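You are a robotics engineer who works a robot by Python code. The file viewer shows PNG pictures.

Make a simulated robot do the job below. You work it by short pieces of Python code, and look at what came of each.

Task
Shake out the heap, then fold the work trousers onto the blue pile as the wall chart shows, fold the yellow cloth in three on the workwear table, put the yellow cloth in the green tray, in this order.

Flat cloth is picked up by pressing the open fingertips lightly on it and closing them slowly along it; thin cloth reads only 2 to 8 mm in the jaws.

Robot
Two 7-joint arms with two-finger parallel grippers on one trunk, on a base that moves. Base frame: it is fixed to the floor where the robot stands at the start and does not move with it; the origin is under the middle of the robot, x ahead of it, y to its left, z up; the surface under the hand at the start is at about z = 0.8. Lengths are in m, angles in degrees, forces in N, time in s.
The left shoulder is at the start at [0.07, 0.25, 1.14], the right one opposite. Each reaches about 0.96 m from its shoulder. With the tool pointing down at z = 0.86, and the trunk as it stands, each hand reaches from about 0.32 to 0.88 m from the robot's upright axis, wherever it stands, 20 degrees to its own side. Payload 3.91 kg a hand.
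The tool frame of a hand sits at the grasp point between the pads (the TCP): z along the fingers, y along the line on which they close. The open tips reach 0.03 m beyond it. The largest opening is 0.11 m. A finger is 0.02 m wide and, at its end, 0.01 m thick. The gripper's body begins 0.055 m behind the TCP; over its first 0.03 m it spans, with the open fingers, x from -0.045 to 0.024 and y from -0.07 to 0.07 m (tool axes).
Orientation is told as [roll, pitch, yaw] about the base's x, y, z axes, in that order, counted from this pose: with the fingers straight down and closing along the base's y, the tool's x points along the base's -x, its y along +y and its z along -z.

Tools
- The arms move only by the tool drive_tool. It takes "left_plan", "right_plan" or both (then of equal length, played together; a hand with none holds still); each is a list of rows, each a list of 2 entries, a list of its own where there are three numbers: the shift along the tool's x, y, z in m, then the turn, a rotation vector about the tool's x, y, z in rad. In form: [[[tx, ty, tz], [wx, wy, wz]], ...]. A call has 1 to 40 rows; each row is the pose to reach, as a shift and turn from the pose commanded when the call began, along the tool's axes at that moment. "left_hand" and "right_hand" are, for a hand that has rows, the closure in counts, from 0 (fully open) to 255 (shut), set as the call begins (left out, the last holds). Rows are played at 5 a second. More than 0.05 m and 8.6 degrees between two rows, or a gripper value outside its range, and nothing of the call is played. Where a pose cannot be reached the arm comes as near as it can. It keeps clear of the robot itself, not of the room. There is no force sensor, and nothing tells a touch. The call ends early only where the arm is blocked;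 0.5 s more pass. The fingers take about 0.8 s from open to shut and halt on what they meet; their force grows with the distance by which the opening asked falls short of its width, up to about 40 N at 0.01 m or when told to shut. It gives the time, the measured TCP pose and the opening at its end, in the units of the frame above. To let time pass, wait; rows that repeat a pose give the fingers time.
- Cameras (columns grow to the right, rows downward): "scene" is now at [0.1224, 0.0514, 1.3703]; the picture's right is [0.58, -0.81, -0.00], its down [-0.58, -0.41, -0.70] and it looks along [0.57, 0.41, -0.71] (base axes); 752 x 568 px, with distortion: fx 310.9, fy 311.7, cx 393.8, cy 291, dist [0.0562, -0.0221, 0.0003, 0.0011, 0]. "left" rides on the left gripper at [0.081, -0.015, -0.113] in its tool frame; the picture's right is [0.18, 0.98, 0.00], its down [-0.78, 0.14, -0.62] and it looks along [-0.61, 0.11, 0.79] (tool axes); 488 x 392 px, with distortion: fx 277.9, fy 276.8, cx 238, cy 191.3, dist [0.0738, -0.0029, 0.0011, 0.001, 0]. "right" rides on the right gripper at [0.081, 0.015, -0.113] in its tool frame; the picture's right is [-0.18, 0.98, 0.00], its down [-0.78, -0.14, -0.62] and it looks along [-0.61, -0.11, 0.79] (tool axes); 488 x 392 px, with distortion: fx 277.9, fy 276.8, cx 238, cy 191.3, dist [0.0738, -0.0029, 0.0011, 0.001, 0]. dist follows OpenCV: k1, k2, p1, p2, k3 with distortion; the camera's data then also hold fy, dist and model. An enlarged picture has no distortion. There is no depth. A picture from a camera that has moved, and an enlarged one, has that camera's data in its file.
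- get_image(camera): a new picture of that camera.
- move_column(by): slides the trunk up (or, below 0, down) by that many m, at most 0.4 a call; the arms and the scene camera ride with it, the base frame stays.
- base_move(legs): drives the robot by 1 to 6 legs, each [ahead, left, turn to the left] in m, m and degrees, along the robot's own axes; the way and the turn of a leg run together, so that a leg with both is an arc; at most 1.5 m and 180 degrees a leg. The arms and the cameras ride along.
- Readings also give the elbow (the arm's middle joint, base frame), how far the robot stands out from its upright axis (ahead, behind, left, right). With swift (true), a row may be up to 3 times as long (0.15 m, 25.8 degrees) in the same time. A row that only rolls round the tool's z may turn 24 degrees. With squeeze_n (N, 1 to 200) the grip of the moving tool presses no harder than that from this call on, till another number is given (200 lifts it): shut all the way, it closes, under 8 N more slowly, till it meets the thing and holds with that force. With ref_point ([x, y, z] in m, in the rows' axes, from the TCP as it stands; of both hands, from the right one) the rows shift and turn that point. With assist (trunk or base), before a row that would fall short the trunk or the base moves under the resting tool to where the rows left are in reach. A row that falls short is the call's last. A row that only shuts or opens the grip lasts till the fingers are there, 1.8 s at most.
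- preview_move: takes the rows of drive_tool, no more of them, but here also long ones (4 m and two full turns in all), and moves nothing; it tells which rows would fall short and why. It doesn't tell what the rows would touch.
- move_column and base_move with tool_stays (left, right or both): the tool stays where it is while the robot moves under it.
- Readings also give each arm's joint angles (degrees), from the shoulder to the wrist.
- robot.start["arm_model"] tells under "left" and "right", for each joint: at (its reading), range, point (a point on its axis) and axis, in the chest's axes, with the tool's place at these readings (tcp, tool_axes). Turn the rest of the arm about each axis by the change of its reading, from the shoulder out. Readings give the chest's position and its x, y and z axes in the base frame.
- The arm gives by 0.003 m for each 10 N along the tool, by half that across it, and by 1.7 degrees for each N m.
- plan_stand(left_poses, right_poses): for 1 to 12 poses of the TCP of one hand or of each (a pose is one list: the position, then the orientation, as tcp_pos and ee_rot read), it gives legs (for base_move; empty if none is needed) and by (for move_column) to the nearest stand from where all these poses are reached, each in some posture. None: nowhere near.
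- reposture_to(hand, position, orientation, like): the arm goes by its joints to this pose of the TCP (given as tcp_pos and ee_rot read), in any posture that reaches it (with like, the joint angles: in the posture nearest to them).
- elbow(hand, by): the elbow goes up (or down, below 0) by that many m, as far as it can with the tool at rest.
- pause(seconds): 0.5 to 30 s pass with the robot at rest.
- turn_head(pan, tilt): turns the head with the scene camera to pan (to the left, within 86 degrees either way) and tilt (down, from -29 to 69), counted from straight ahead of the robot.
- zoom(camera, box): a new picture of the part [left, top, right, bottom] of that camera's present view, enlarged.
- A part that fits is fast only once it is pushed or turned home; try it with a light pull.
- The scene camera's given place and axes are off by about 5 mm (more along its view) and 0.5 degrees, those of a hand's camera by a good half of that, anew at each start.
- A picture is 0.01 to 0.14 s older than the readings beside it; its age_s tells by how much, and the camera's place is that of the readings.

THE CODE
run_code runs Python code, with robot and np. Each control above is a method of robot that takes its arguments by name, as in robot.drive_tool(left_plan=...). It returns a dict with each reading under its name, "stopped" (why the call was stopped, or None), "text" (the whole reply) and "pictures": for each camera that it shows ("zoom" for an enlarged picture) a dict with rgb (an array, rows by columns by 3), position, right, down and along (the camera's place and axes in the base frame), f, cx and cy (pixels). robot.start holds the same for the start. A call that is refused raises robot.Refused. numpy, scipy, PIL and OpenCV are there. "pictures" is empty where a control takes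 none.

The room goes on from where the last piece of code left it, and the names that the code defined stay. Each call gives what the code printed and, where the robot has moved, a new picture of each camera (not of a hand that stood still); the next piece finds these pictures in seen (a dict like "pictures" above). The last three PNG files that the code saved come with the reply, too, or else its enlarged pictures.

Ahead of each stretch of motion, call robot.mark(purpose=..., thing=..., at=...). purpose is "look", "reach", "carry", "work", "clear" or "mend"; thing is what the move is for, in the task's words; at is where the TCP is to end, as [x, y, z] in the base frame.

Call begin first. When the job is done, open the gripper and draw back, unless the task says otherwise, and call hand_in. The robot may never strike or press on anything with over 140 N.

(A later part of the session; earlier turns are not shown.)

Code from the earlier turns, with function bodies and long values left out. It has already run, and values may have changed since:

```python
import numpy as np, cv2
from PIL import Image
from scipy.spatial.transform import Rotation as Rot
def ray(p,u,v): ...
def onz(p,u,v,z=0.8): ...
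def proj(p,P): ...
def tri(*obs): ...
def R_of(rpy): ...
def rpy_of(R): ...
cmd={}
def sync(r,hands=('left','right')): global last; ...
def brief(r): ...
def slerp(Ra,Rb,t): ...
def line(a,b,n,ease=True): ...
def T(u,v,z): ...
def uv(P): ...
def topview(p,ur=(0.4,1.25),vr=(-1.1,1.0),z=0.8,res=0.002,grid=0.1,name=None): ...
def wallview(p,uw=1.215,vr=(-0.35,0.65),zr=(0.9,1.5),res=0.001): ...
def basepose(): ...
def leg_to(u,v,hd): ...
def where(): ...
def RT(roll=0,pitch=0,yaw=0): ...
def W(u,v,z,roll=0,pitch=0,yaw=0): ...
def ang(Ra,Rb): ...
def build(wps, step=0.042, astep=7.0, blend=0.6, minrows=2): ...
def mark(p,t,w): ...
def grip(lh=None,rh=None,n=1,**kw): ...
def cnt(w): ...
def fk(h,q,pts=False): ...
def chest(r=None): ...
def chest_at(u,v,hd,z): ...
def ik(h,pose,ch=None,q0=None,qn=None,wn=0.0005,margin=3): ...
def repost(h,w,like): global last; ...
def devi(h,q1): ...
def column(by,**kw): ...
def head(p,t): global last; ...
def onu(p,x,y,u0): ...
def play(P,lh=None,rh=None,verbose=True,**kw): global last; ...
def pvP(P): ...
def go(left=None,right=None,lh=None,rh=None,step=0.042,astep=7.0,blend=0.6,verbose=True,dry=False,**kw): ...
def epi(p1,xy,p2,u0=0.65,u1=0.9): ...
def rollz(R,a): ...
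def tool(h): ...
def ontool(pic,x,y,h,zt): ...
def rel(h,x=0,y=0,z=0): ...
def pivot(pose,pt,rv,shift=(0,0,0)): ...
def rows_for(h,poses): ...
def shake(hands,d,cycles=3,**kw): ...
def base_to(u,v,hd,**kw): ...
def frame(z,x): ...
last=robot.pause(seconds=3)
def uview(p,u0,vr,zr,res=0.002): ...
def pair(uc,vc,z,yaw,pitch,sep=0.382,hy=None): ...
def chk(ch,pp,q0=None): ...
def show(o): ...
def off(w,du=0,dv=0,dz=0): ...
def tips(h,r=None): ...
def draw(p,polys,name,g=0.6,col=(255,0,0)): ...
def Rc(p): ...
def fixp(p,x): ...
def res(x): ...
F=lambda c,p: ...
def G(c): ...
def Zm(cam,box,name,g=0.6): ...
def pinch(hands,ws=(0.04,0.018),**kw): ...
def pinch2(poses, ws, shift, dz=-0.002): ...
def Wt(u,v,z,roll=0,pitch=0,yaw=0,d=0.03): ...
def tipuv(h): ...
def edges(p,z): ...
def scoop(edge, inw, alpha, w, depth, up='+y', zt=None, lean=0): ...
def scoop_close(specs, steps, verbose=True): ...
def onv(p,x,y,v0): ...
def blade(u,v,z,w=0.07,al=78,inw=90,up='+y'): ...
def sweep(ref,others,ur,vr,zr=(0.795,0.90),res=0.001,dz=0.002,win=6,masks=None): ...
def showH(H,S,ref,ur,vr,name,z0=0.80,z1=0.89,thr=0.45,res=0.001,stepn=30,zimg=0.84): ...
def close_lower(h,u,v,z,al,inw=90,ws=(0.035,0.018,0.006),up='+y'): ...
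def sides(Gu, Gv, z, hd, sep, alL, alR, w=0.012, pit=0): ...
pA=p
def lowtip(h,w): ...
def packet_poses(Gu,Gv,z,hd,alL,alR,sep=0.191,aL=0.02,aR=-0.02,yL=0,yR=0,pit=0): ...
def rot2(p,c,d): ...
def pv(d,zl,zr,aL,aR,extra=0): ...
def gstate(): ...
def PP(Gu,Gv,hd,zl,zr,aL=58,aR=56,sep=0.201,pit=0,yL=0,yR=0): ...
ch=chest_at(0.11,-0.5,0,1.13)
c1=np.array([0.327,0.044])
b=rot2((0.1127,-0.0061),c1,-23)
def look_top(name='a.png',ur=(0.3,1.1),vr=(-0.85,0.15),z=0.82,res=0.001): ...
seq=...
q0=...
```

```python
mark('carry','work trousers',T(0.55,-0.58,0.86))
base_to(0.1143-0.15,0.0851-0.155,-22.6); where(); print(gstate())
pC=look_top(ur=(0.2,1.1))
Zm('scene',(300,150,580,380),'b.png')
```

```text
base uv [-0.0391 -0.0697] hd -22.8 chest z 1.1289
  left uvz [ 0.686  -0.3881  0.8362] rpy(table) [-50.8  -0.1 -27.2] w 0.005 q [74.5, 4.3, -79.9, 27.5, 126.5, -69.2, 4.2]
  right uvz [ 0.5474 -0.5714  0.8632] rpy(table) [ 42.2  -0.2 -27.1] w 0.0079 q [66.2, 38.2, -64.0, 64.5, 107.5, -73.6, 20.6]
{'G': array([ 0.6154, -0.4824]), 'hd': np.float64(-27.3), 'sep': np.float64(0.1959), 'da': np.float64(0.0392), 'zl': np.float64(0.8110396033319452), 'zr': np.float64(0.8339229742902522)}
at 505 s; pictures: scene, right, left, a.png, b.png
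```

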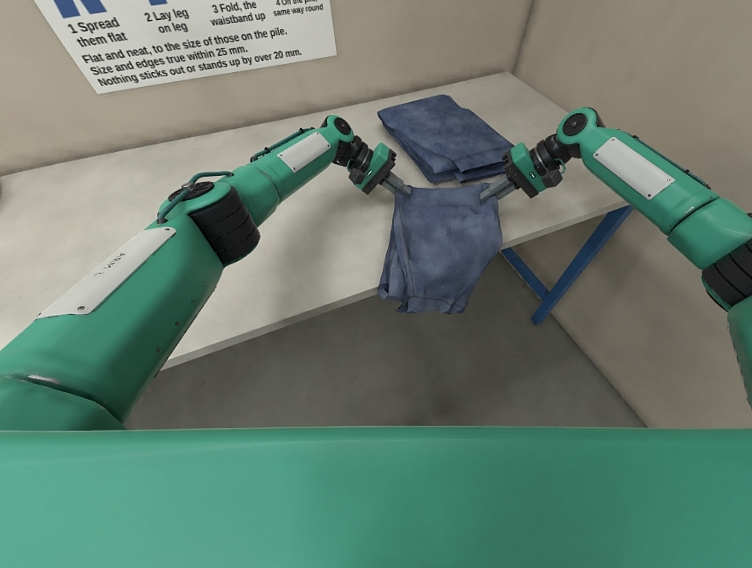

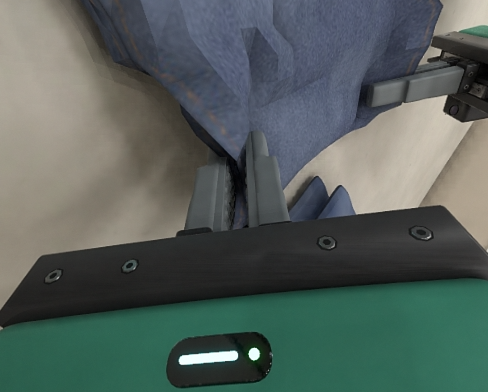

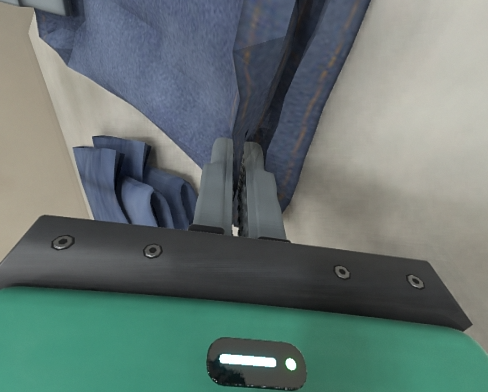

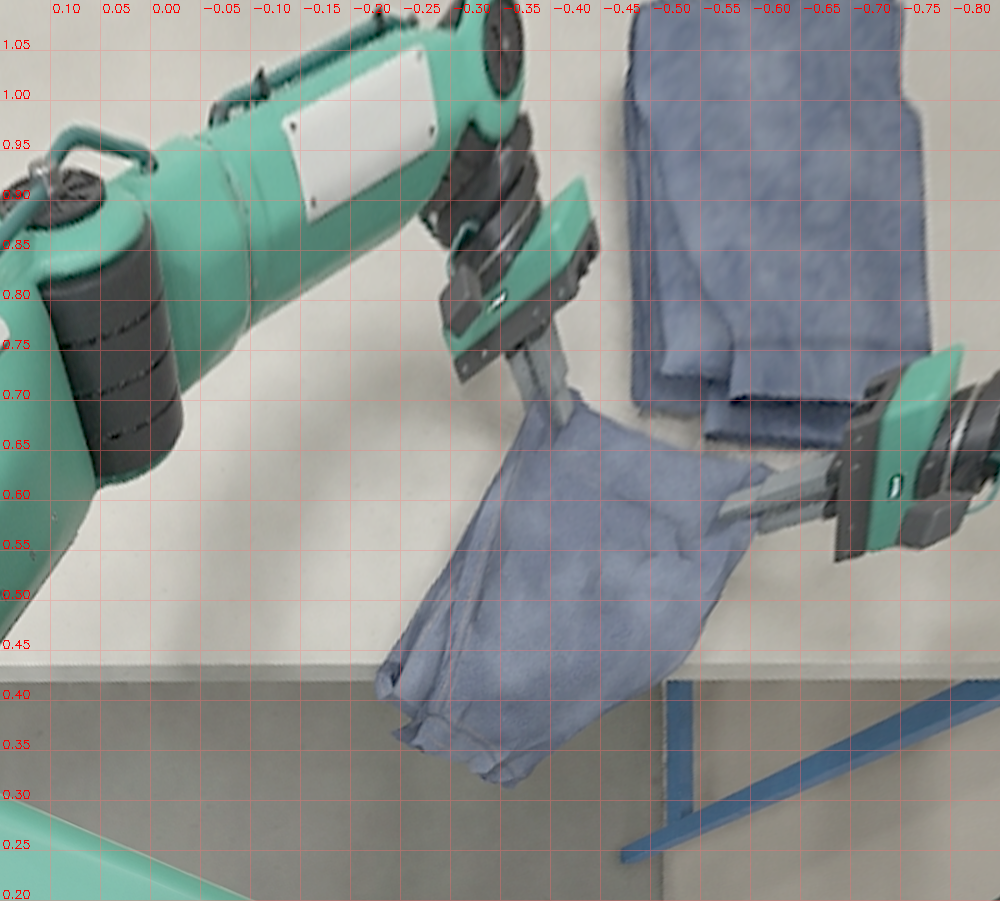

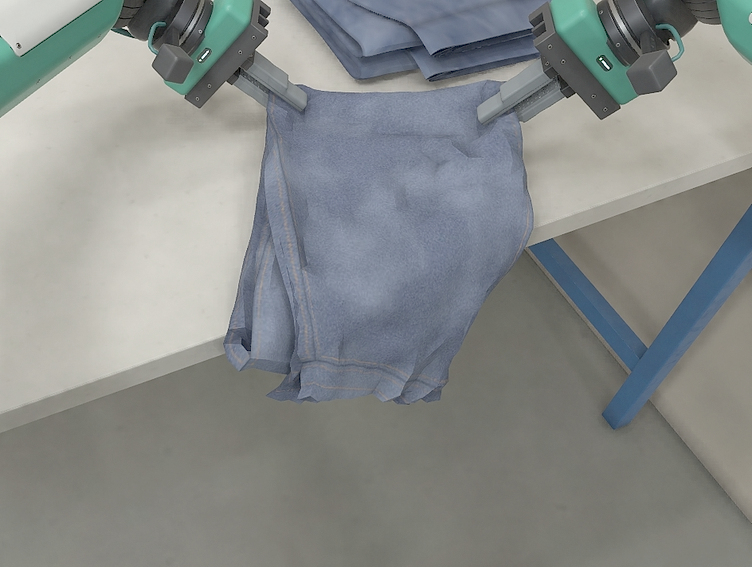

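```python
print('wall foot',[uv(onz(pC,px,0.0)).round(3) for px in [(560,343),(600,381),(648,426)]] if True else '')
print('table corner',uv(onz(pC,(506,72),0.8)).round(3),uv(onz(pC,(570,113),0.8)).round(3))
print([ (k,last[k]) for k in last if 'stand' in k or 'elbow' in k])
q0=[last['left_joint angles'],last['right_joint angles']]
for b_,s in [((-0.039,-0.07,-22.8),PP(0.605,-0.50,-17,0.825,0.835,52,48,0.199)),((-0.13,-0.42,-3.8),PP(0.61,-0.62,2,0.825,0.835,52,48,0.199)),((0.225,-0.47,-3.8),PP(1.012,-0.60,2,0.90,0.89,55,52,0.199)),((0.225,-0.52,-1),PP(1.012,-0.60,2,0.865,0.855,60,60,0.205)),((0.225,-0.57,0),PP(1.012,-0.60,2,0.865,0.855,60,60,0.205))]:
    o=chk(chest_at(*b_,1.13),s,q0); print(show(o),o[0][3],o[1][3]); q0=[x[0] for x in o]
```

```text
Traceback (most recent call last):
  File "code158", line 1, in <module>
    print('wall foot',[uv(onz(pC,px,0.0)).round(3) for px in [(560,343),(600,381),(648,426)]] if True else '')
                          ~~~^^^^^^^^^^^
  File "code3", line 9, in onz
    o,w=ray(p,u,v); return o+w*(z-o[2])/w[2]
        ~~~^^^^^^^
  File "code3", line 5, in ray
    x,y=cv2.undistortPoints(np.array([[[u,v]]],float),K,d).ravel()
                            ~~~~~~~~^^^^^^^^^^^^^^^^^
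ValueError: setting an array element with a sequence. The requested array has an inhomogeneous shape after 3 dimensions. The detected shape was (1, 1, 2) + inhomogeneous part.
at 505 s; pictures: none, as the robot has not moved
```

```python
print('wall foot',[uv(onz(pC,*px,0.0)).round(3) for px in [(560,343),(600,381),(648,426)]])
print('table corner',uv(onz(pC,506,72,0.8)).round(3),uv(onz(pC,570,113,0.8)).round(3))
print([ (k,last[k]) for k in last if 'stand' in k or 'elbow' in k])
q0=[last['left_joint angles'],last['right_joint angles']]
for b_,s in [((-0.039,-0.07,-22.8),PP(0.605,-0.50,-17,0.825,0.835,52,48,0.199)),((-0.13,-0.42,-3.8),PP(0.61,-0.62,2,0.825,0.835,52,48,0.199)),((0.225,-0.47,-3.8),PP(1.012,-0.60,2,0.90,0.89,55,52,0.199)),((0.225,-0.52,-1),PP(1.012,-0.60,2,0.865,0.855,60,60,0.205)),((0.225,-0.57,0),PP(1.012,-0.60,2,0.865,0.855,60,60,0.205))]:
    o=chk(chest_at(*b_,1.13),s,q0); print(show(o),o[0][3],o[1][3]); q0=[x[0] for x in o]
```

```text
wall foot [array([ 0.361, -1.067,  0.   ]), array([ 0.156, -1.102,  0.   ]), array([-0.052, -1.14 ,  0.   ])]
table corner [ 1.204 -1.069  0.8  ] [ 0.854 -1.082  0.8  ]
[('left_elbow', [0.4748, 0.0936, 1.0271]), ('right_elbow', [0.2498, -0.6178, 1.0085]), ('stands out', [0.849, 0.29, 0.334, 0.565])]
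[73, 14, -83, 50, 123, -53, 22] e0.000/0 | [69, 30, -61, 43, 113, -87, 0] e0.000/0 [0.5  0.05 1.02] [ 0.16 -0.63  1.01]
[73, 14, -83, 53, 123, -51, 24] e0.000/0 | [68, 32, -61, 46, 113, -86, 2] e0.000/0 [ 0.33 -0.12  1.02] [ 0.23 -0.9   1.01]
[78, 17, -78, 45, 128, -62, 18] e0.000/0 | [74, 21, -60, 34, 114, -88, 2] e0.000/0 [ 0.69 -0.15  1.05] [ 0.63 -0.88  1.04]
[73, 16, -74, 38, 131, -66, 7] e0.000/0 | [68, 23, -56, 37, 119, -84, 1] e0.000/0 [ 0.67 -0.19  1.03] [ 0.64 -0.92  1.  ]
[73, 18, -74, 37, 132, -70, 4] e0.000/0 | [66, 22, -57, 42, 118, -79, 5] e0.000/0 [ 0.66 -0.22  1.03] [ 0.64 -0.96  0.99]
at 505 s; pictures: none, as the robot has not moved
```

```python
s=PP(0.603,-0.50,-17,0.826,0.835,52,48,0.198)
mark('carry','work trousers',PP(0.60,-0.62,2,0.826,0.835,52,48,0.198)[1])
go(left=[s[0]],right=[s[1]],step=0.02,astep=3,verbose=False)
base_to(-0.139,-0.425,-3.8); where(); print(gstate())
pC=look_top(ur=(0.2,1.1),vr=(-0.95,-0.2))
Zm('scene',(320,100,600,350),'b.png')
```

```text
base uv [-0.1382 -0.4293] hd -3.4 chest z 1.1313
  left uvz [ 0.6221 -0.5074  0.8503] rpy(table) [-51.9   0.2   2. ] w 0.0048 q [73.5, 14.9, -82.7, 53.7, 121.3, -51.4, 24.9]
  right uvz [ 0.5973 -0.7407  0.8625] rpy(table) [48.   0.3  1.9] w 0.0079 q [67.9, 32.5, -61.1, 47.0, 113.2, -86.1, 2.2]
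{'G': array([ 0.6097, -0.6258]), 'hd': np.float64(2.2), 'sep': np.float64(0.1982), 'da': np.float64(0.0338), 'zl': np.float64(0.8254935947001175), 'zr': np.float64(0.8346234432719021)}
at 510 s; pictures: scene, right, left, a.png, b.png
```

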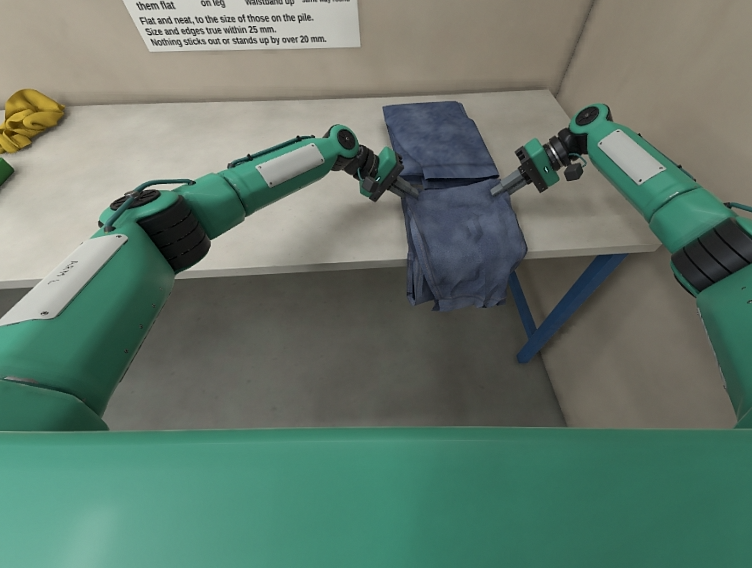

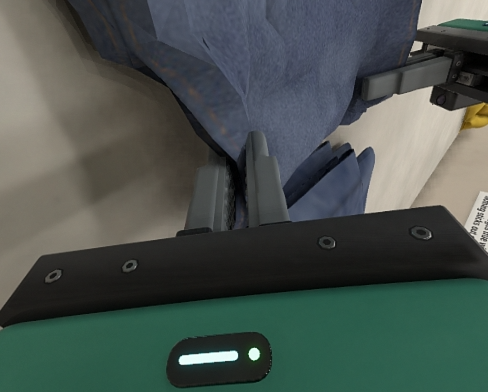

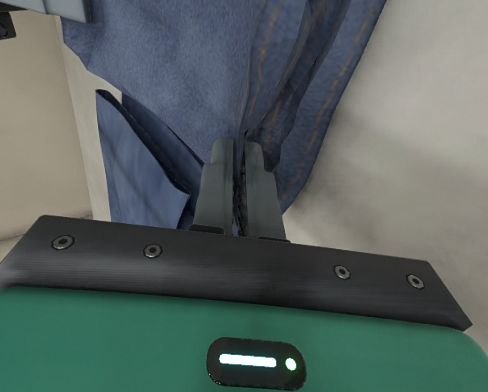

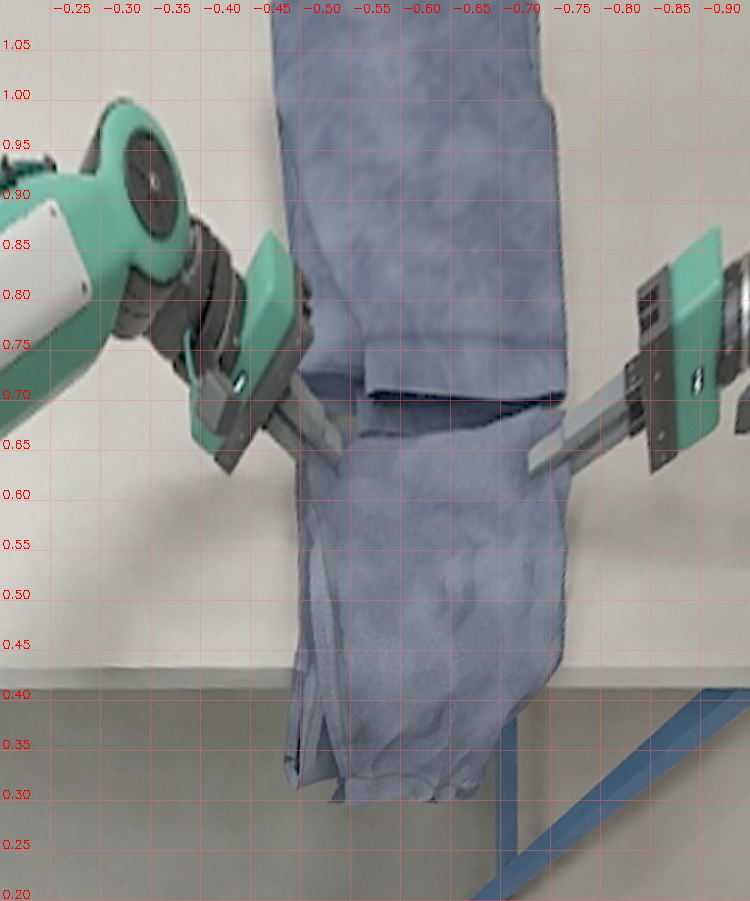

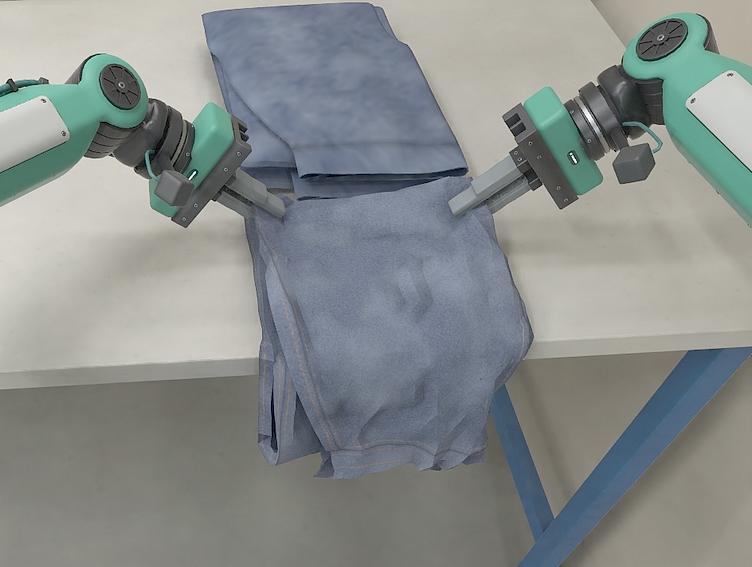

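```python
s1=PP(0.612,-0.624,2,0.875,0.872,54,50,0.198,pit=12); s2=PP(0.630,-0.622,2,0.918,0.905,56,53,0.198,pit=20)
mark('carry','work trousers',PP(1.014,-0.60,2,0.865,0.855,58,56,0.2)[1])
go(left=[s1[0],s2[0]],right=[s1[1],s2[1]],step=0.025,astep=5,verbose=False)
base_to(0.03,-0.422,-3.4); where(); print(gstate())
pC=look_top(ur=(0.3,1.1),vr=(-0.95,-0.2))
Zm('scene',(320,110,600,370),'b.png')
```

```text
base uv [ 0.0239 -0.4227] hd -3.9 chest z 1.1286
  left uvz [ 0.797  -0.4979  0.94  ] rpy(table) [-56.2 -19.8   1.8] w 0.0049 q [77.4, 21.0, -80.7, 66.3, 114.1, -40.2, 21.7]
  right uvz [ 0.7681 -0.7322  0.931 ] rpy(table) [ 52.9 -19.8   1.9] w 0.0079 q [65.4, 37.9, -53.0, 59.3, 114.2, -76.3, -5.7]
{'G': array([ 0.791 , -0.6162]), 'hd': np.float64(-12.4), 'sep': np.float64(0.1979), 'da': np.float64(-0.0138), 'zl': np.float64(0.9180429061541475), 'zr': np.float64(0.9060940666468112)}
at 514 s; pictures: scene, right, left, a.png, b.png
```

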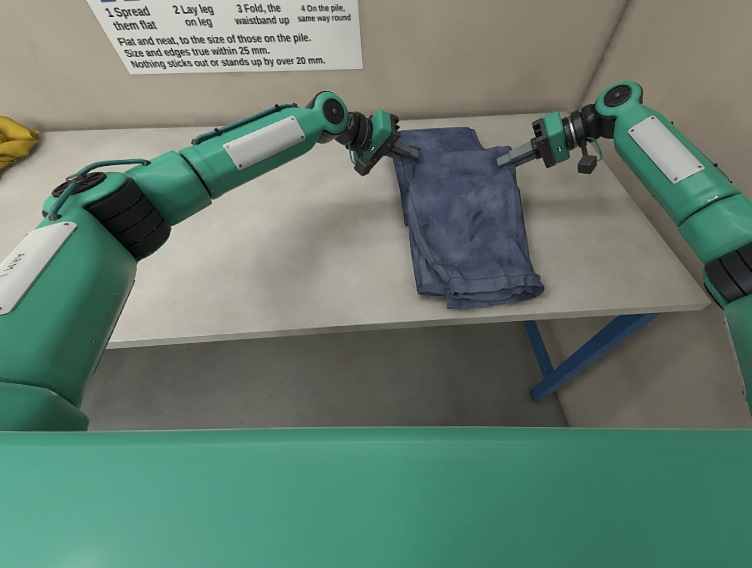

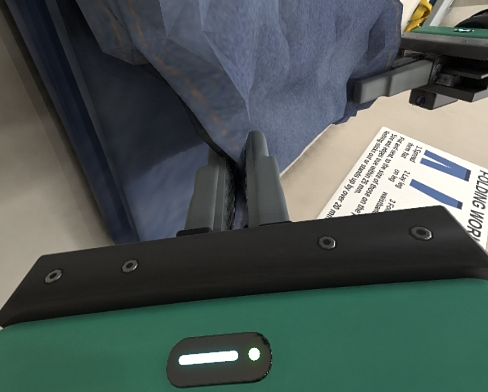

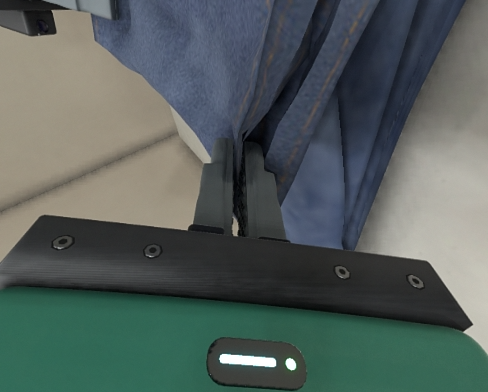

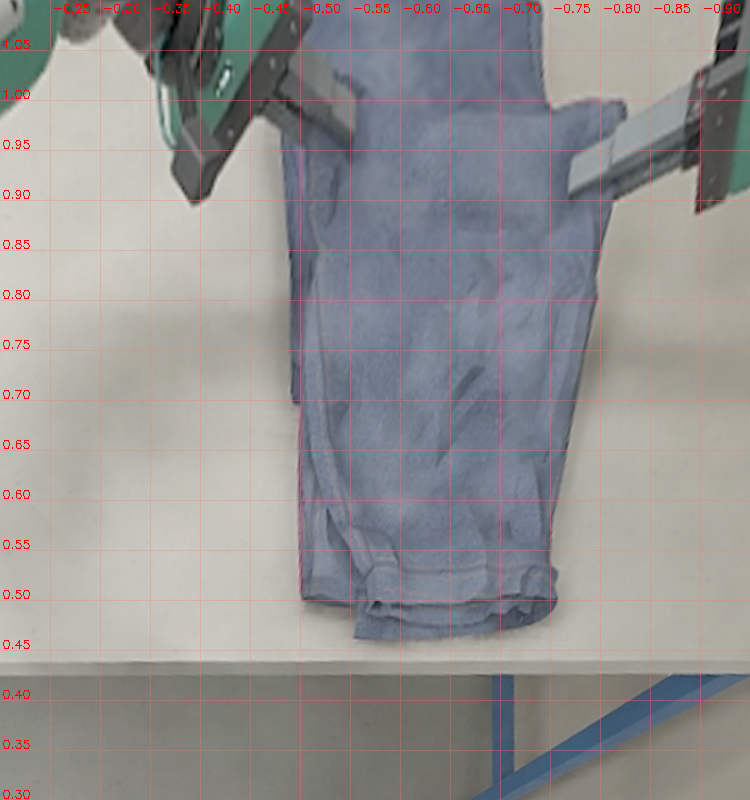

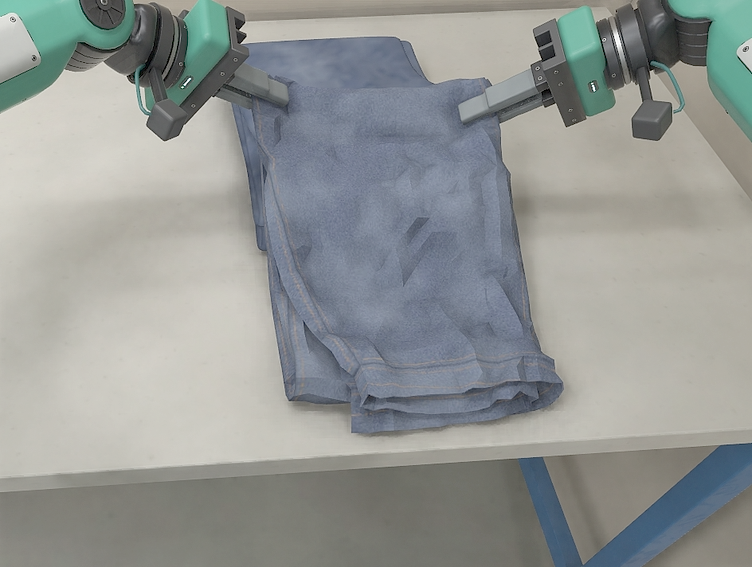

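```python
base_to(0.218,-0.412,-3.7); where(); print(gstate())
pC=look_top(ur=(0.55,1.2),vr=(-0.9,-0.3),z=0.86,res=0.0008)
Zm('scene',(320,110,600,370),'b.png')
```

```text
base uv [ 0.2161 -0.4122] hd -3.5 chest z 1.1301
  left uvz [ 0.991  -0.4874  0.9385] rpy(table) [-56.1 -19.5   1.7] w 0.0049 q [77.5, 21.1, -80.7, 66.7, 114.1, -40.3, 22.0]
  right uvz [ 0.9615 -0.7228  0.9294] rpy(table) [ 52.9 -19.5   2. ] w 0.0079 q [65.3, 38.1, -53.0, 59.7, 114.3, -76.4, -5.3]
{'G': array([ 0.9846, -0.6063]), 'hd': np.float64(-12.1), 'sep': np.float64(0.1991), 'da': np.float64(-0.0124), 'zl': np.float64(0.9164681574202835), 'zr': np.float64(0.904447458798433)}
at 517 s; pictures: scene, right, left, a.png, b.png
```

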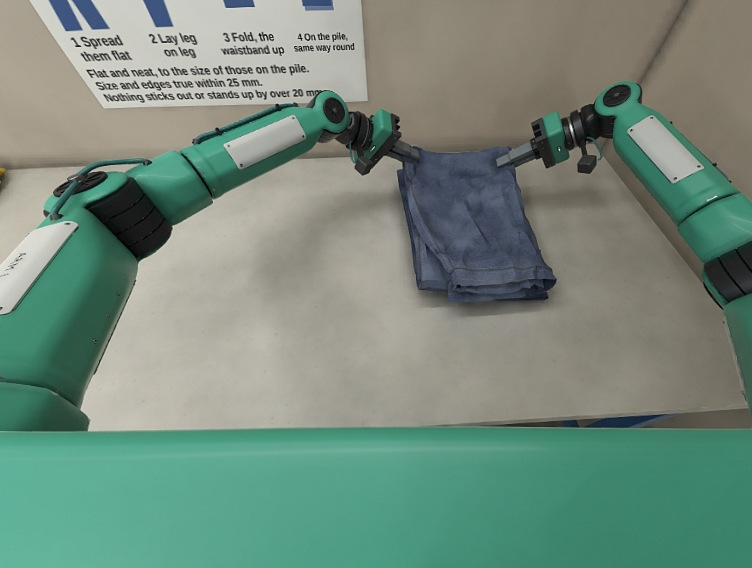

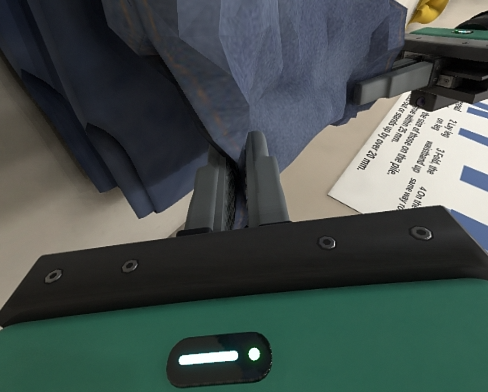

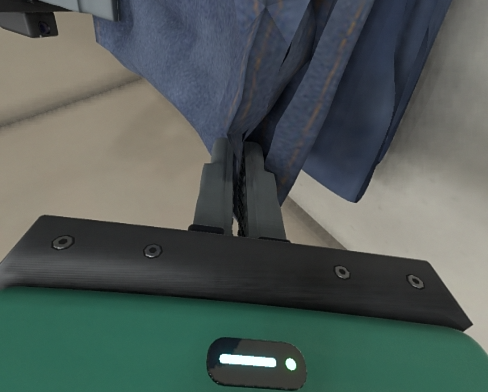

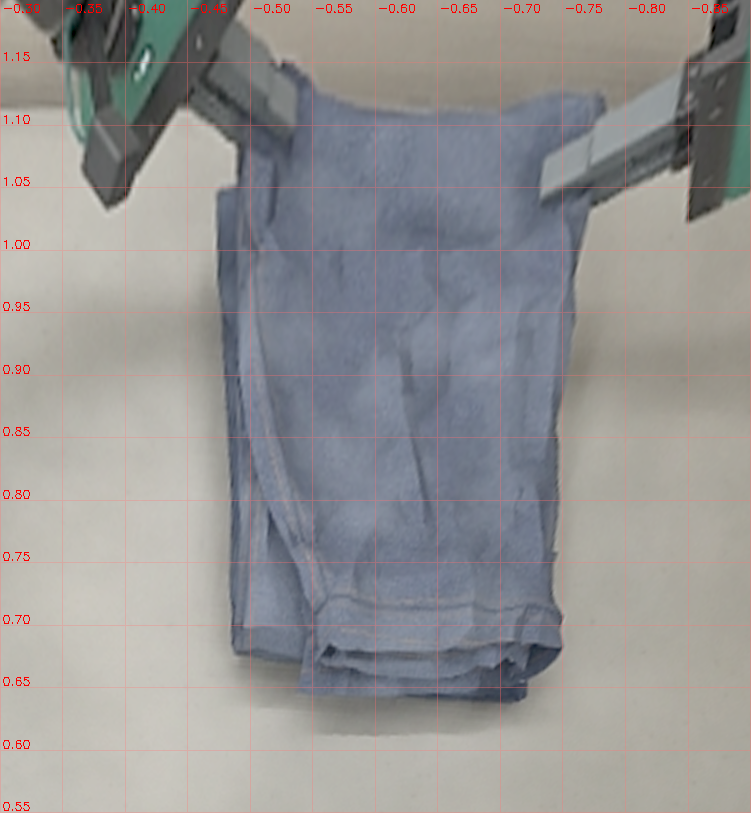

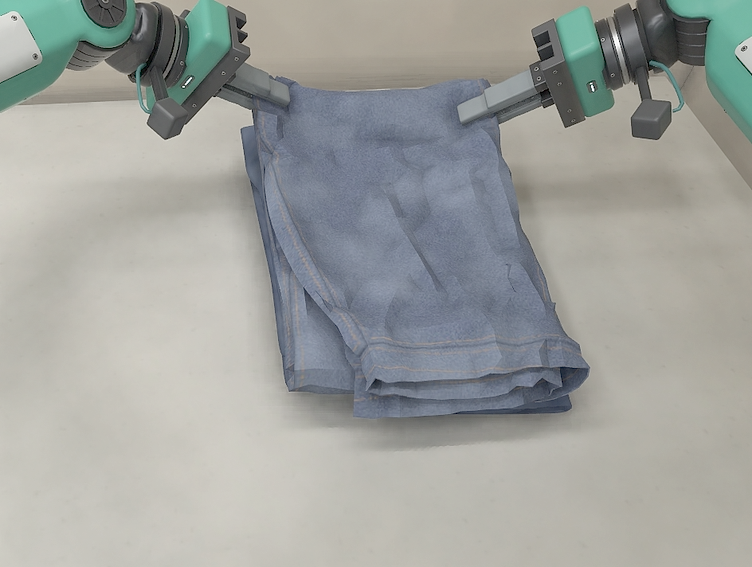

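```python
pl=F('left',seen['left'])
print('pile far-left corner',uv(onz(pl,357,202,0.805)).round(3),uv(onz(pl,357,202,0.82)).round(3))
s1=PP(1.003,-0.602,1.5,0.905,0.893,57,54,0.200,pit=15); s2=PP(1.016,-0.599,1.5,0.882,0.868,58,56,0.202,pit=6); s3=PP(1.018,-0.599,1.5,0.870,0.855,60,58,0.203,pit=0)
q0=[last['left_joint angles'],last['right_joint angles']]
for s in (s1,s2,s3):
    o=chk(chest(),s,q0); print(show(o),o[0][3],o[1][3]); q0=[x[0] for x in o]
go(left=[s1[0],s2[0],s3[0]],right=[s1[1],s2[1],s3[1]],step=0.015,astep=4)
pC=look_top(ur=(0.55,1.2),vr=(-0.9,-0.3),z=0.865,res=0.0008)
Zm('scene',(340,120,600,340),'b.png')
```

```text
pile far-left corner [ 1.115 -0.491  0.805] [ 1.096 -0.484  0.82 ]
[76, 17, -77, 56, 119, -47, 16] e0.000/0 | [68, 32, -54, 48, 114, -81, -7] e0.000/0 [ 0.69 -0.09  1.04] [ 0.59 -0.89  1.01]
[75, 12, -75, 43, 124, -56, 12] e0.000/0 | [72, 23, -56, 28, 115, -90, -10] e0.000/0 [ 0.69 -0.13  1.03] [ 0.62 -0.84  1.03]
[74, 8, -73, 34, 128, -62, 11] e0.000/0 | [78, 14, -56, 5, 113, -97, -17] e0.007/1 [ 0.69 -0.16  1.03] [ 0.65 -0.77  1.06]
right hand would fall short: row 7 (row 7: the arm is stretched; short by 0.006 m and 2.0 degrees; the last pose is in reach with the trunk moved by -0.05 m; with assist the robot looks for a place from which the rows are in reach)
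Traceback (most recent call last):
  File "code163", line 7, in <module>
    go(left=[s1[0],s2[0],s3[0]],right=[s1[1],s2[1],s3[1]],step=0.015,astep=4)
    ~~^^^^^^^^^^^^^^^^^^^^^^^^^^^^^^^^^^^^^^^^^^^^^^^^^^^^^^^^^^^^^^^^^^^^^^^
  File "code29", line 36, in go
    print(t); raise RuntimeError('not in reach; nothing moved')
              ^^^^^^^^^^^^^^^^^^^^^^^^^^^^^^^^^^^^^^^^^^^^^^^^^
RuntimeError: not in reach; nothing moved
at 517 s; pictures: scene
```

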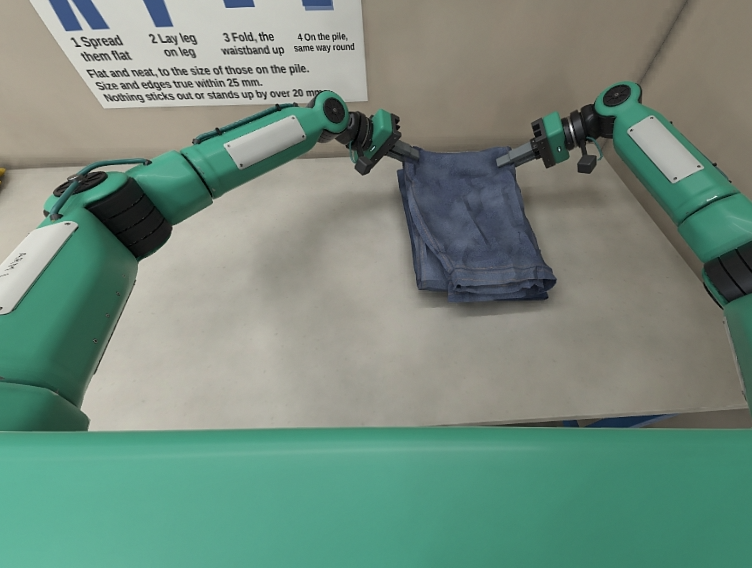

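```python
z1=Zm('scene',(370,140,460,210),'a.png'); z2=Zm('left',(300,100,440,220),'b.png',0.5); z3=Zm('right',(40,100,200,230),'c.png',0.5)
```

```text
at 517 s; pictures: a.png, b.png, c.png
```

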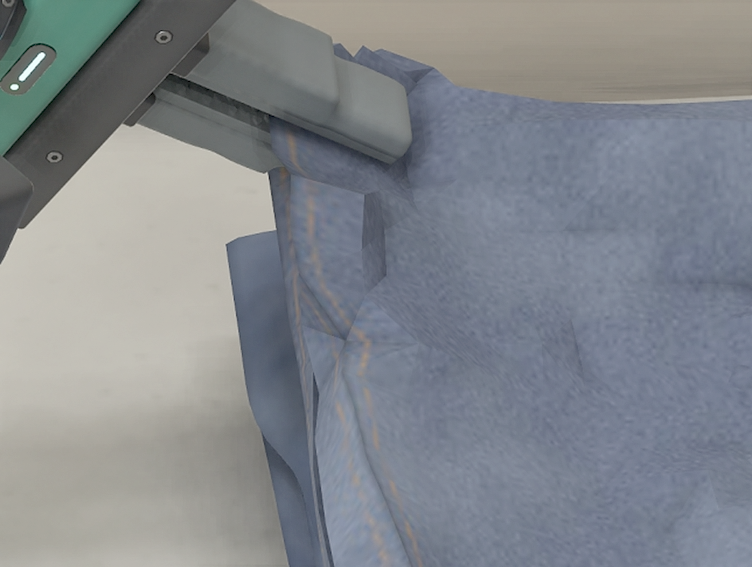

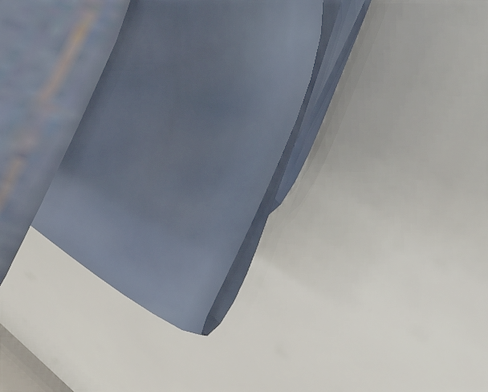

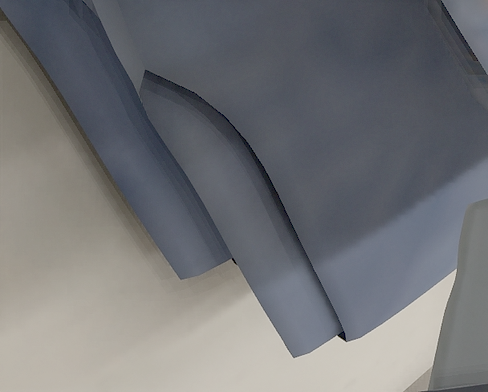

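```python
X,e=tri((z1,227,244),(z2,203,334)); print('far-left',uv(X).round(4),e)
for px in [(347,341),(294,357),(181,278),(146,70)]:
    print(px,[uv(onz(z3,*px,z)).round(3) for z in (0.845,0.835,0.82)])
print(uv(onz(z1,227,244,0.843)).round(3),uv(onz(z2,203,334,0.843)).round(3))
```

```text
far-left [ 1.0749 -0.4764  0.8388] [0.0006303412972815301, 0.000630341297281352]
(347, 341) [array([ 1.074, -0.708,  0.845]), array([ 1.09 , -0.701,  0.835]), array([ 1.114, -0.69 ,  0.82 ])]
(294, 357) [array([ 1.064, -0.727,  0.845]), array([ 1.079, -0.721,  0.835]), array([ 1.101, -0.712,  0.82 ])]
(181, 278) [array([ 1.011, -0.748,  0.845]), array([ 1.022, -0.744,  0.835]), array([ 1.039, -0.738,  0.82 ])]
(146, 70) [array([ 0.96 , -0.741,  0.845]), array([ 0.967, -0.737,  0.835]), array([ 0.978, -0.73 ,  0.82 ])]
[ 1.07  -0.476  0.843] [ 1.068 -0.474  0.843]
at 517 s; pictures: none, as the robot has not moved
```

```python
pN=G('scene')
ims=[topview(pp,(0.6,1.25),(-0.85,-0.4),z,0.001,0.05) for pp,z in ((pA,0.839),(pN,0.839),(pA,0.808),(pN,0.808))]
Image.fromarray(np.clip((np.vstack([np.hstack(ims[:2]),np.hstack(ims[2:])])/255.)**0.6*255,0,255).astype(np.uint8)).save('a.png')
```

```text
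at 517 s; pictures: a.png
```

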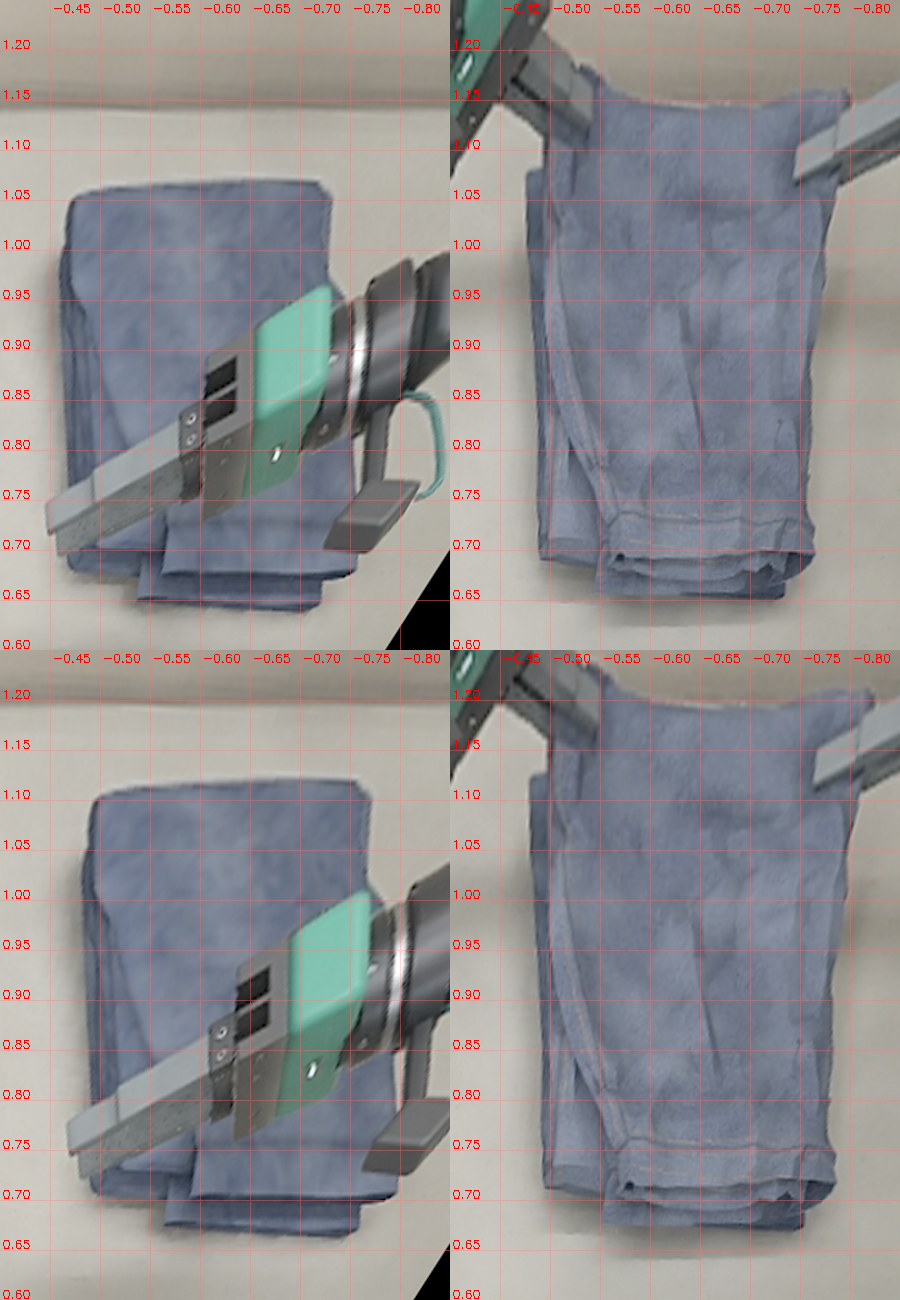

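```python
s1=PP(1.000,-0.605,1.5,0.935,0.922,56,53,0.200,pit=22,yL=4,yR=-5); s2=PP(1.018,-0.603,1.5,0.925,0.912,56,53,0.201,pit=20,yL=8,yR=-10)
q0=[last['left_joint angles'],last['right_joint angles']]
s3=PP(1.030,-0.602,1.5,0.89,0.877,58,55,0.202,pit=9,yL=10,yR=-13); s4=PP(1.033,-0.602,1.5,0.868,0.853,60,57,0.203,pit=2,yL=11,yR=-15)
for s in (s1,s2,s3,s4):
    o=chk(chest(),s,q0); print(show(o),o[0][3],o[1][3]); q0=[x[0] for x in o]
go(left=[s[0] for s in (s1,s2,s3,s4)],right=[s[1] for s in (s1,s2,s3,s4)],step=0.015,astep=4)
pC=look_top(ur=(0.55,1.2),vr=(-0.9,-0.3),z=0.86,res=0.0008)
Zm('scene',(340,120,600,340),'b.png')
```

```text
[78, 21, -81, 66, 112, -37, 24] e0.000/0 | [65, 38, -52, 61, 114, -71, -3] e0.000/0 [ 0.69 -0.07  1.06] [ 0.56 -0.92  1.  ]
[78, 20, -81, 63, 113, -35, 25] e0.000/0 | [65, 36, -52, 58, 113, -68, 0] e0.000/0 [ 0.69 -0.08  1.05] [ 0.56 -0.91  1.  ]
[75, 16, -77, 52, 120, -42, 23] e0.000/0 | [67, 31, -54, 46, 114, -74, 3] e0.000/0 [ 0.69 -0.11  1.03] [ 0.59 -0.88  1.  ]
[73, 13, -75, 45, 123, -47, 22] e0.000/0 | [68, 28, -54, 37, 115, -77, 4] e0.000/0 [ 0.69 -0.12  1.02] [ 0.6  -0.86  1.  ]
base uv [ 0.2161 -0.4122] hd -3.5 chest z 1.128
  left uvz [ 1.04   -0.4811  0.8935] rpy(table) [-60.9  -2.1  12.1] w 0.0049 q [72.5, 12.7, -73.5, 45.8, 121.6, -47.1, 22.6]
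  right uvz [ 1.0112 -0.7205  0.8841] rpy(table) [ 58.1  -2.2 -13.2] w 0.0081 q [67.4, 27.7, -52.5, 38.0, 114.7, -77.3, 4.5]
  err {'left': [-0.0028, -0.0024, 0.0037], 'right': [-0.001, 0.0024, 0.0061]} t 518.8
at 519 s; pictures: scene, right, left, a.png, b.png
```

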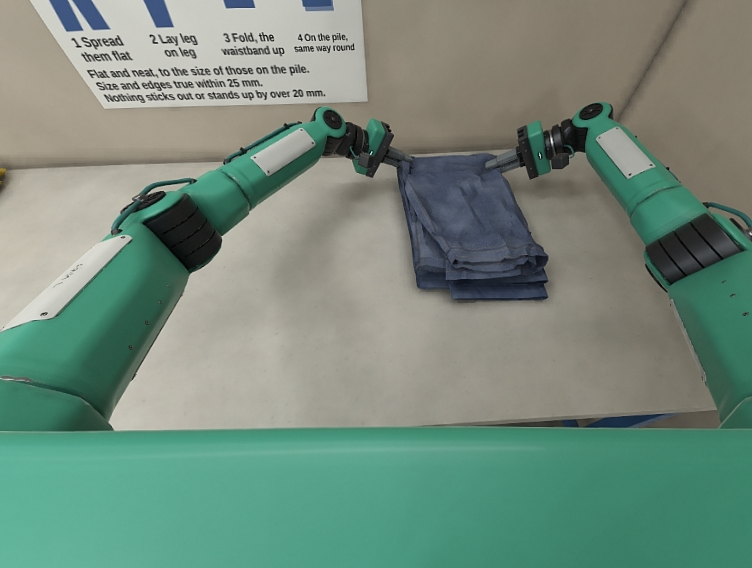

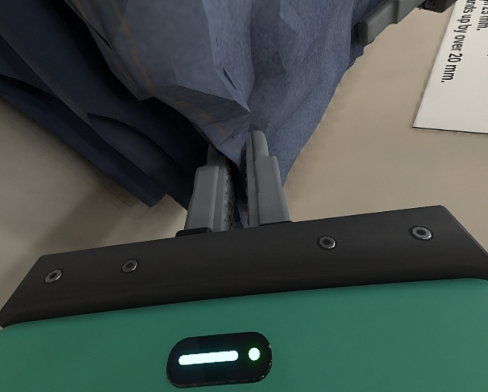

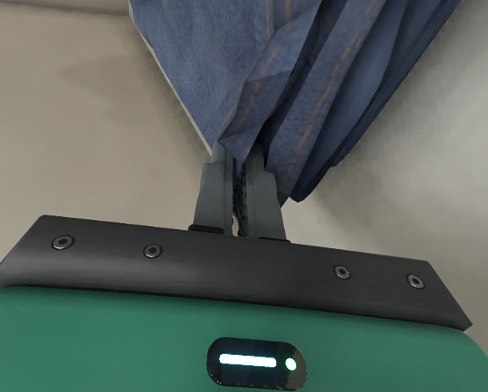

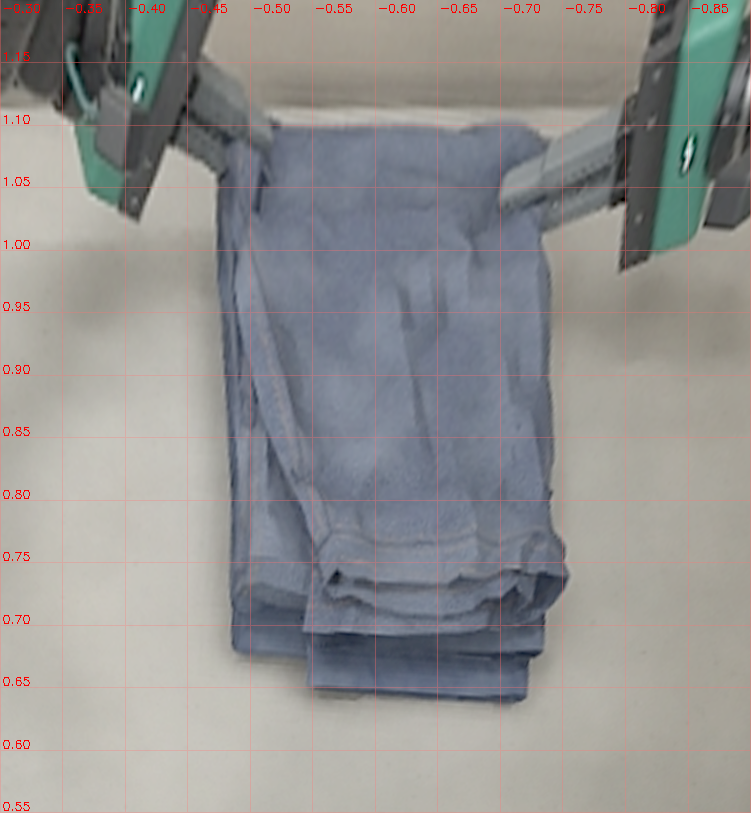

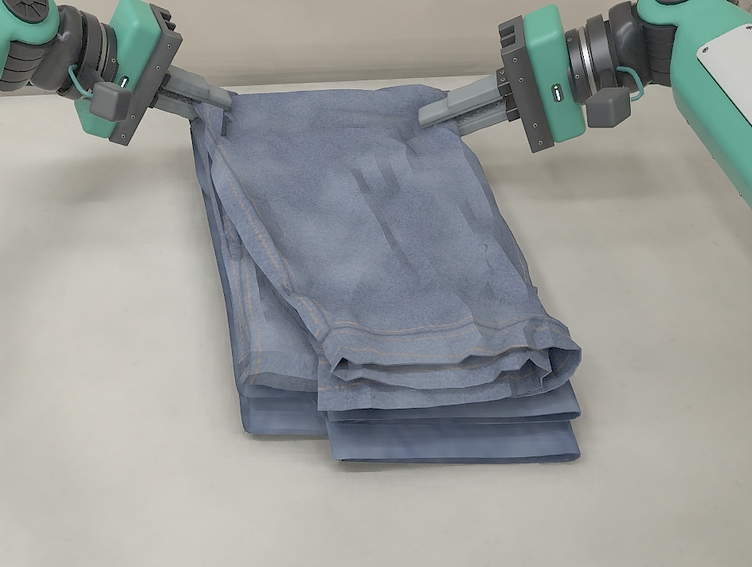

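```python
lt2,rt2=lowtip('left',0.006),lowtip('right',0.011); print(lt2,rt2)
def BL(dv,dz,w,al=60): return blade(lt2[0]-0.2*dv,lt2[1]+dv,lt2[2]+dz,w,al,-77.5,'-y')
def BR(dv,dz,w,al=57): return blade(rt2[0]-0.2*dv,rt2[1]-dv,rt2[2]+dz,w,al,76.5,'+y')
mark('clear','work trousers',BR(0.09,0.06,0.03))
q0=[last['left_joint angles'],last['right_joint angles']]
for s in [(BL(0,0.002,0.03),BR(0,0.005,0.035)),(BL(0.05,0.003,0.03),BR(0.055,0.005,0.035)),(BL(0.10,0.05,0.03),BR(0.085,0.06,0.035))]:
    o=chk(chest(),s,q0); print(show(o),o[0][3],o[1][3]); q0=[x[0] for x in o]
play({'left':line(cmd['left'],BL(0,0.002,0.03),3,False),'right':line(cmd['right'],BR(0,0.005,0.035),3,False)},cnt(0.03),cnt(0.035),verbose=False)
go(left=[BL(0.05,0.003,0.03),BL(0.07,0.015,0.03)],right=[BR(0.055,0.005,0.035),BR(0.07,0.02,0.035)],step=0.015,astep=4,blend=0.3)
pC=look_top(ur=(0.55,1.2),vr=(-0.9,-0.3),z=0.87,res=0.0008)
Zm('scene',(340,120,600,340),'b.png')
```

```text
[ 1.0483 -0.5001  0.868 ] [ 1.0177 -0.7039  0.853 ]
[74, 10, -73, 41, 122, -50, 23] e0.000/0 | [70, 26, -54, 34, 114, -79, 6] e0.000/0 [ 0.69 -0.14  1.03] [ 0.61 -0.85  1.01]
[73, 18, -73, 50, 122, -50, 25] e0.000/0 | [71, 28, -53, 30, 115, -84, 2] e0.000/0 [ 0.68 -0.09  1.02] [ 0.6  -0.86  1.02]
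[75, 26, -73, 58, 123, -52, 29] e0.000/0 | [74, 31, -53, 32, 115, -88, 5] e0.000/0 [ 0.67 -0.04  1.04] [ 0.6  -0.88  1.04]
base uv [ 0.2161 -0.4122] hd -3.5 chest z 1.1298
  left uvz [ 1.0286 -0.4126  0.9175] rpy(table) [-60.   -0.2  12.6] w 0.0303 q [73.6, 22.8, -74.2, 56.2, 122.3, -49.2, 27.6]
  right uvz [ 0.9987 -0.785   0.9102] rpy(table) [ 57.1  -0.2 -13.6] w 0.0352 q [70.2, 31.6, -52.7, 35.2, 115.7, -83.8, 4.2]
  err {'left': [-0.0023, 0.0018, 0.0022], 'right': [-0.0019, 0.0015, 0.002]} t 522.2
at 522 s; pictures: scene, right, left, a.png, b.png
```

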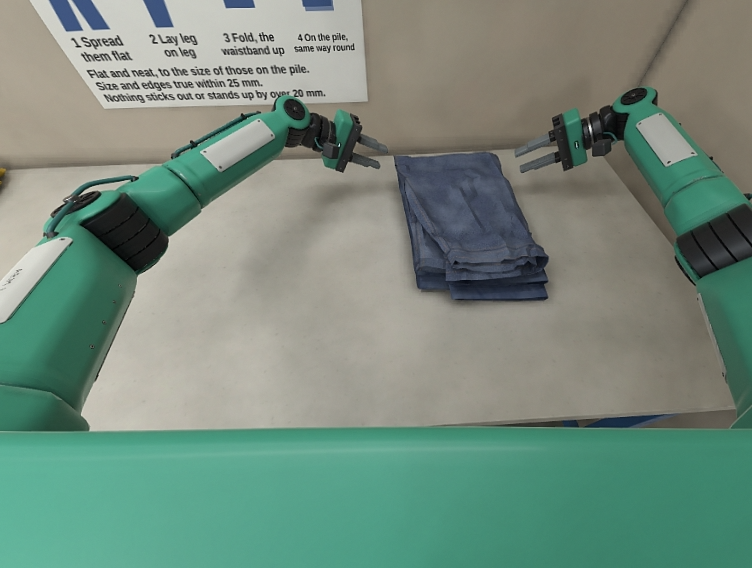

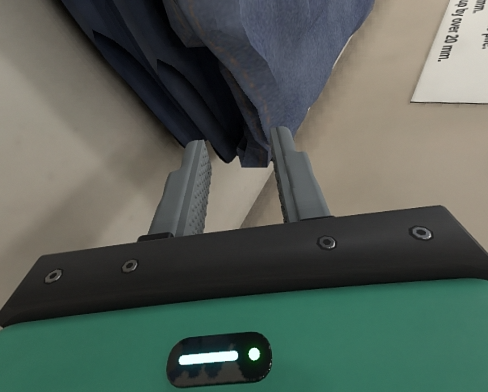

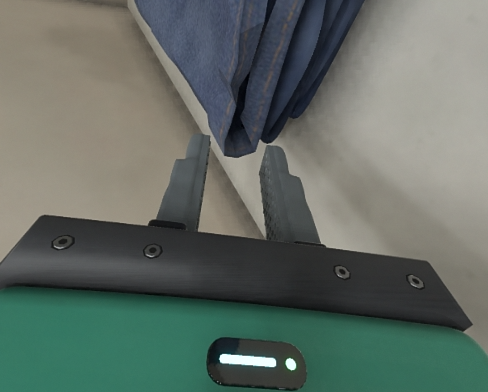

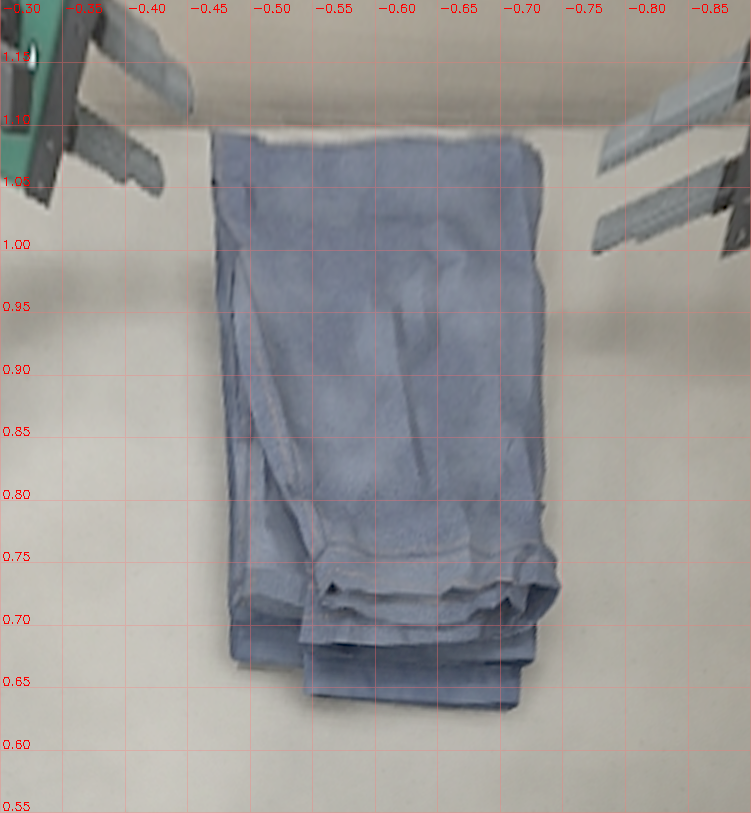

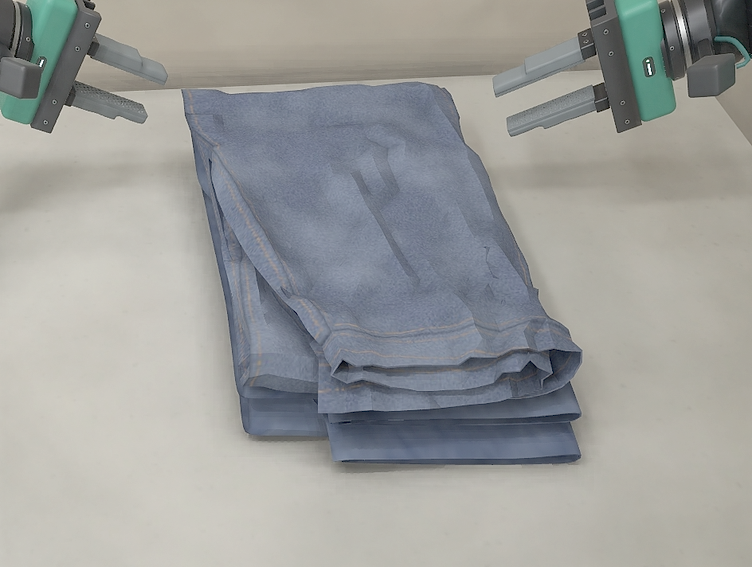

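```python
zs=Zm('scene',(400,215,570,325),'a.png',0.55); zl=Zm('left',(130,0,370,190),'b.png',0.5); zr=Zm('right',(100,0,360,200),'c.png',0.5)
zs2=Zm('scene',(380,135,560,265),None)
```

```text
at 522 s; pictures: a.png, b.png, c.png
```

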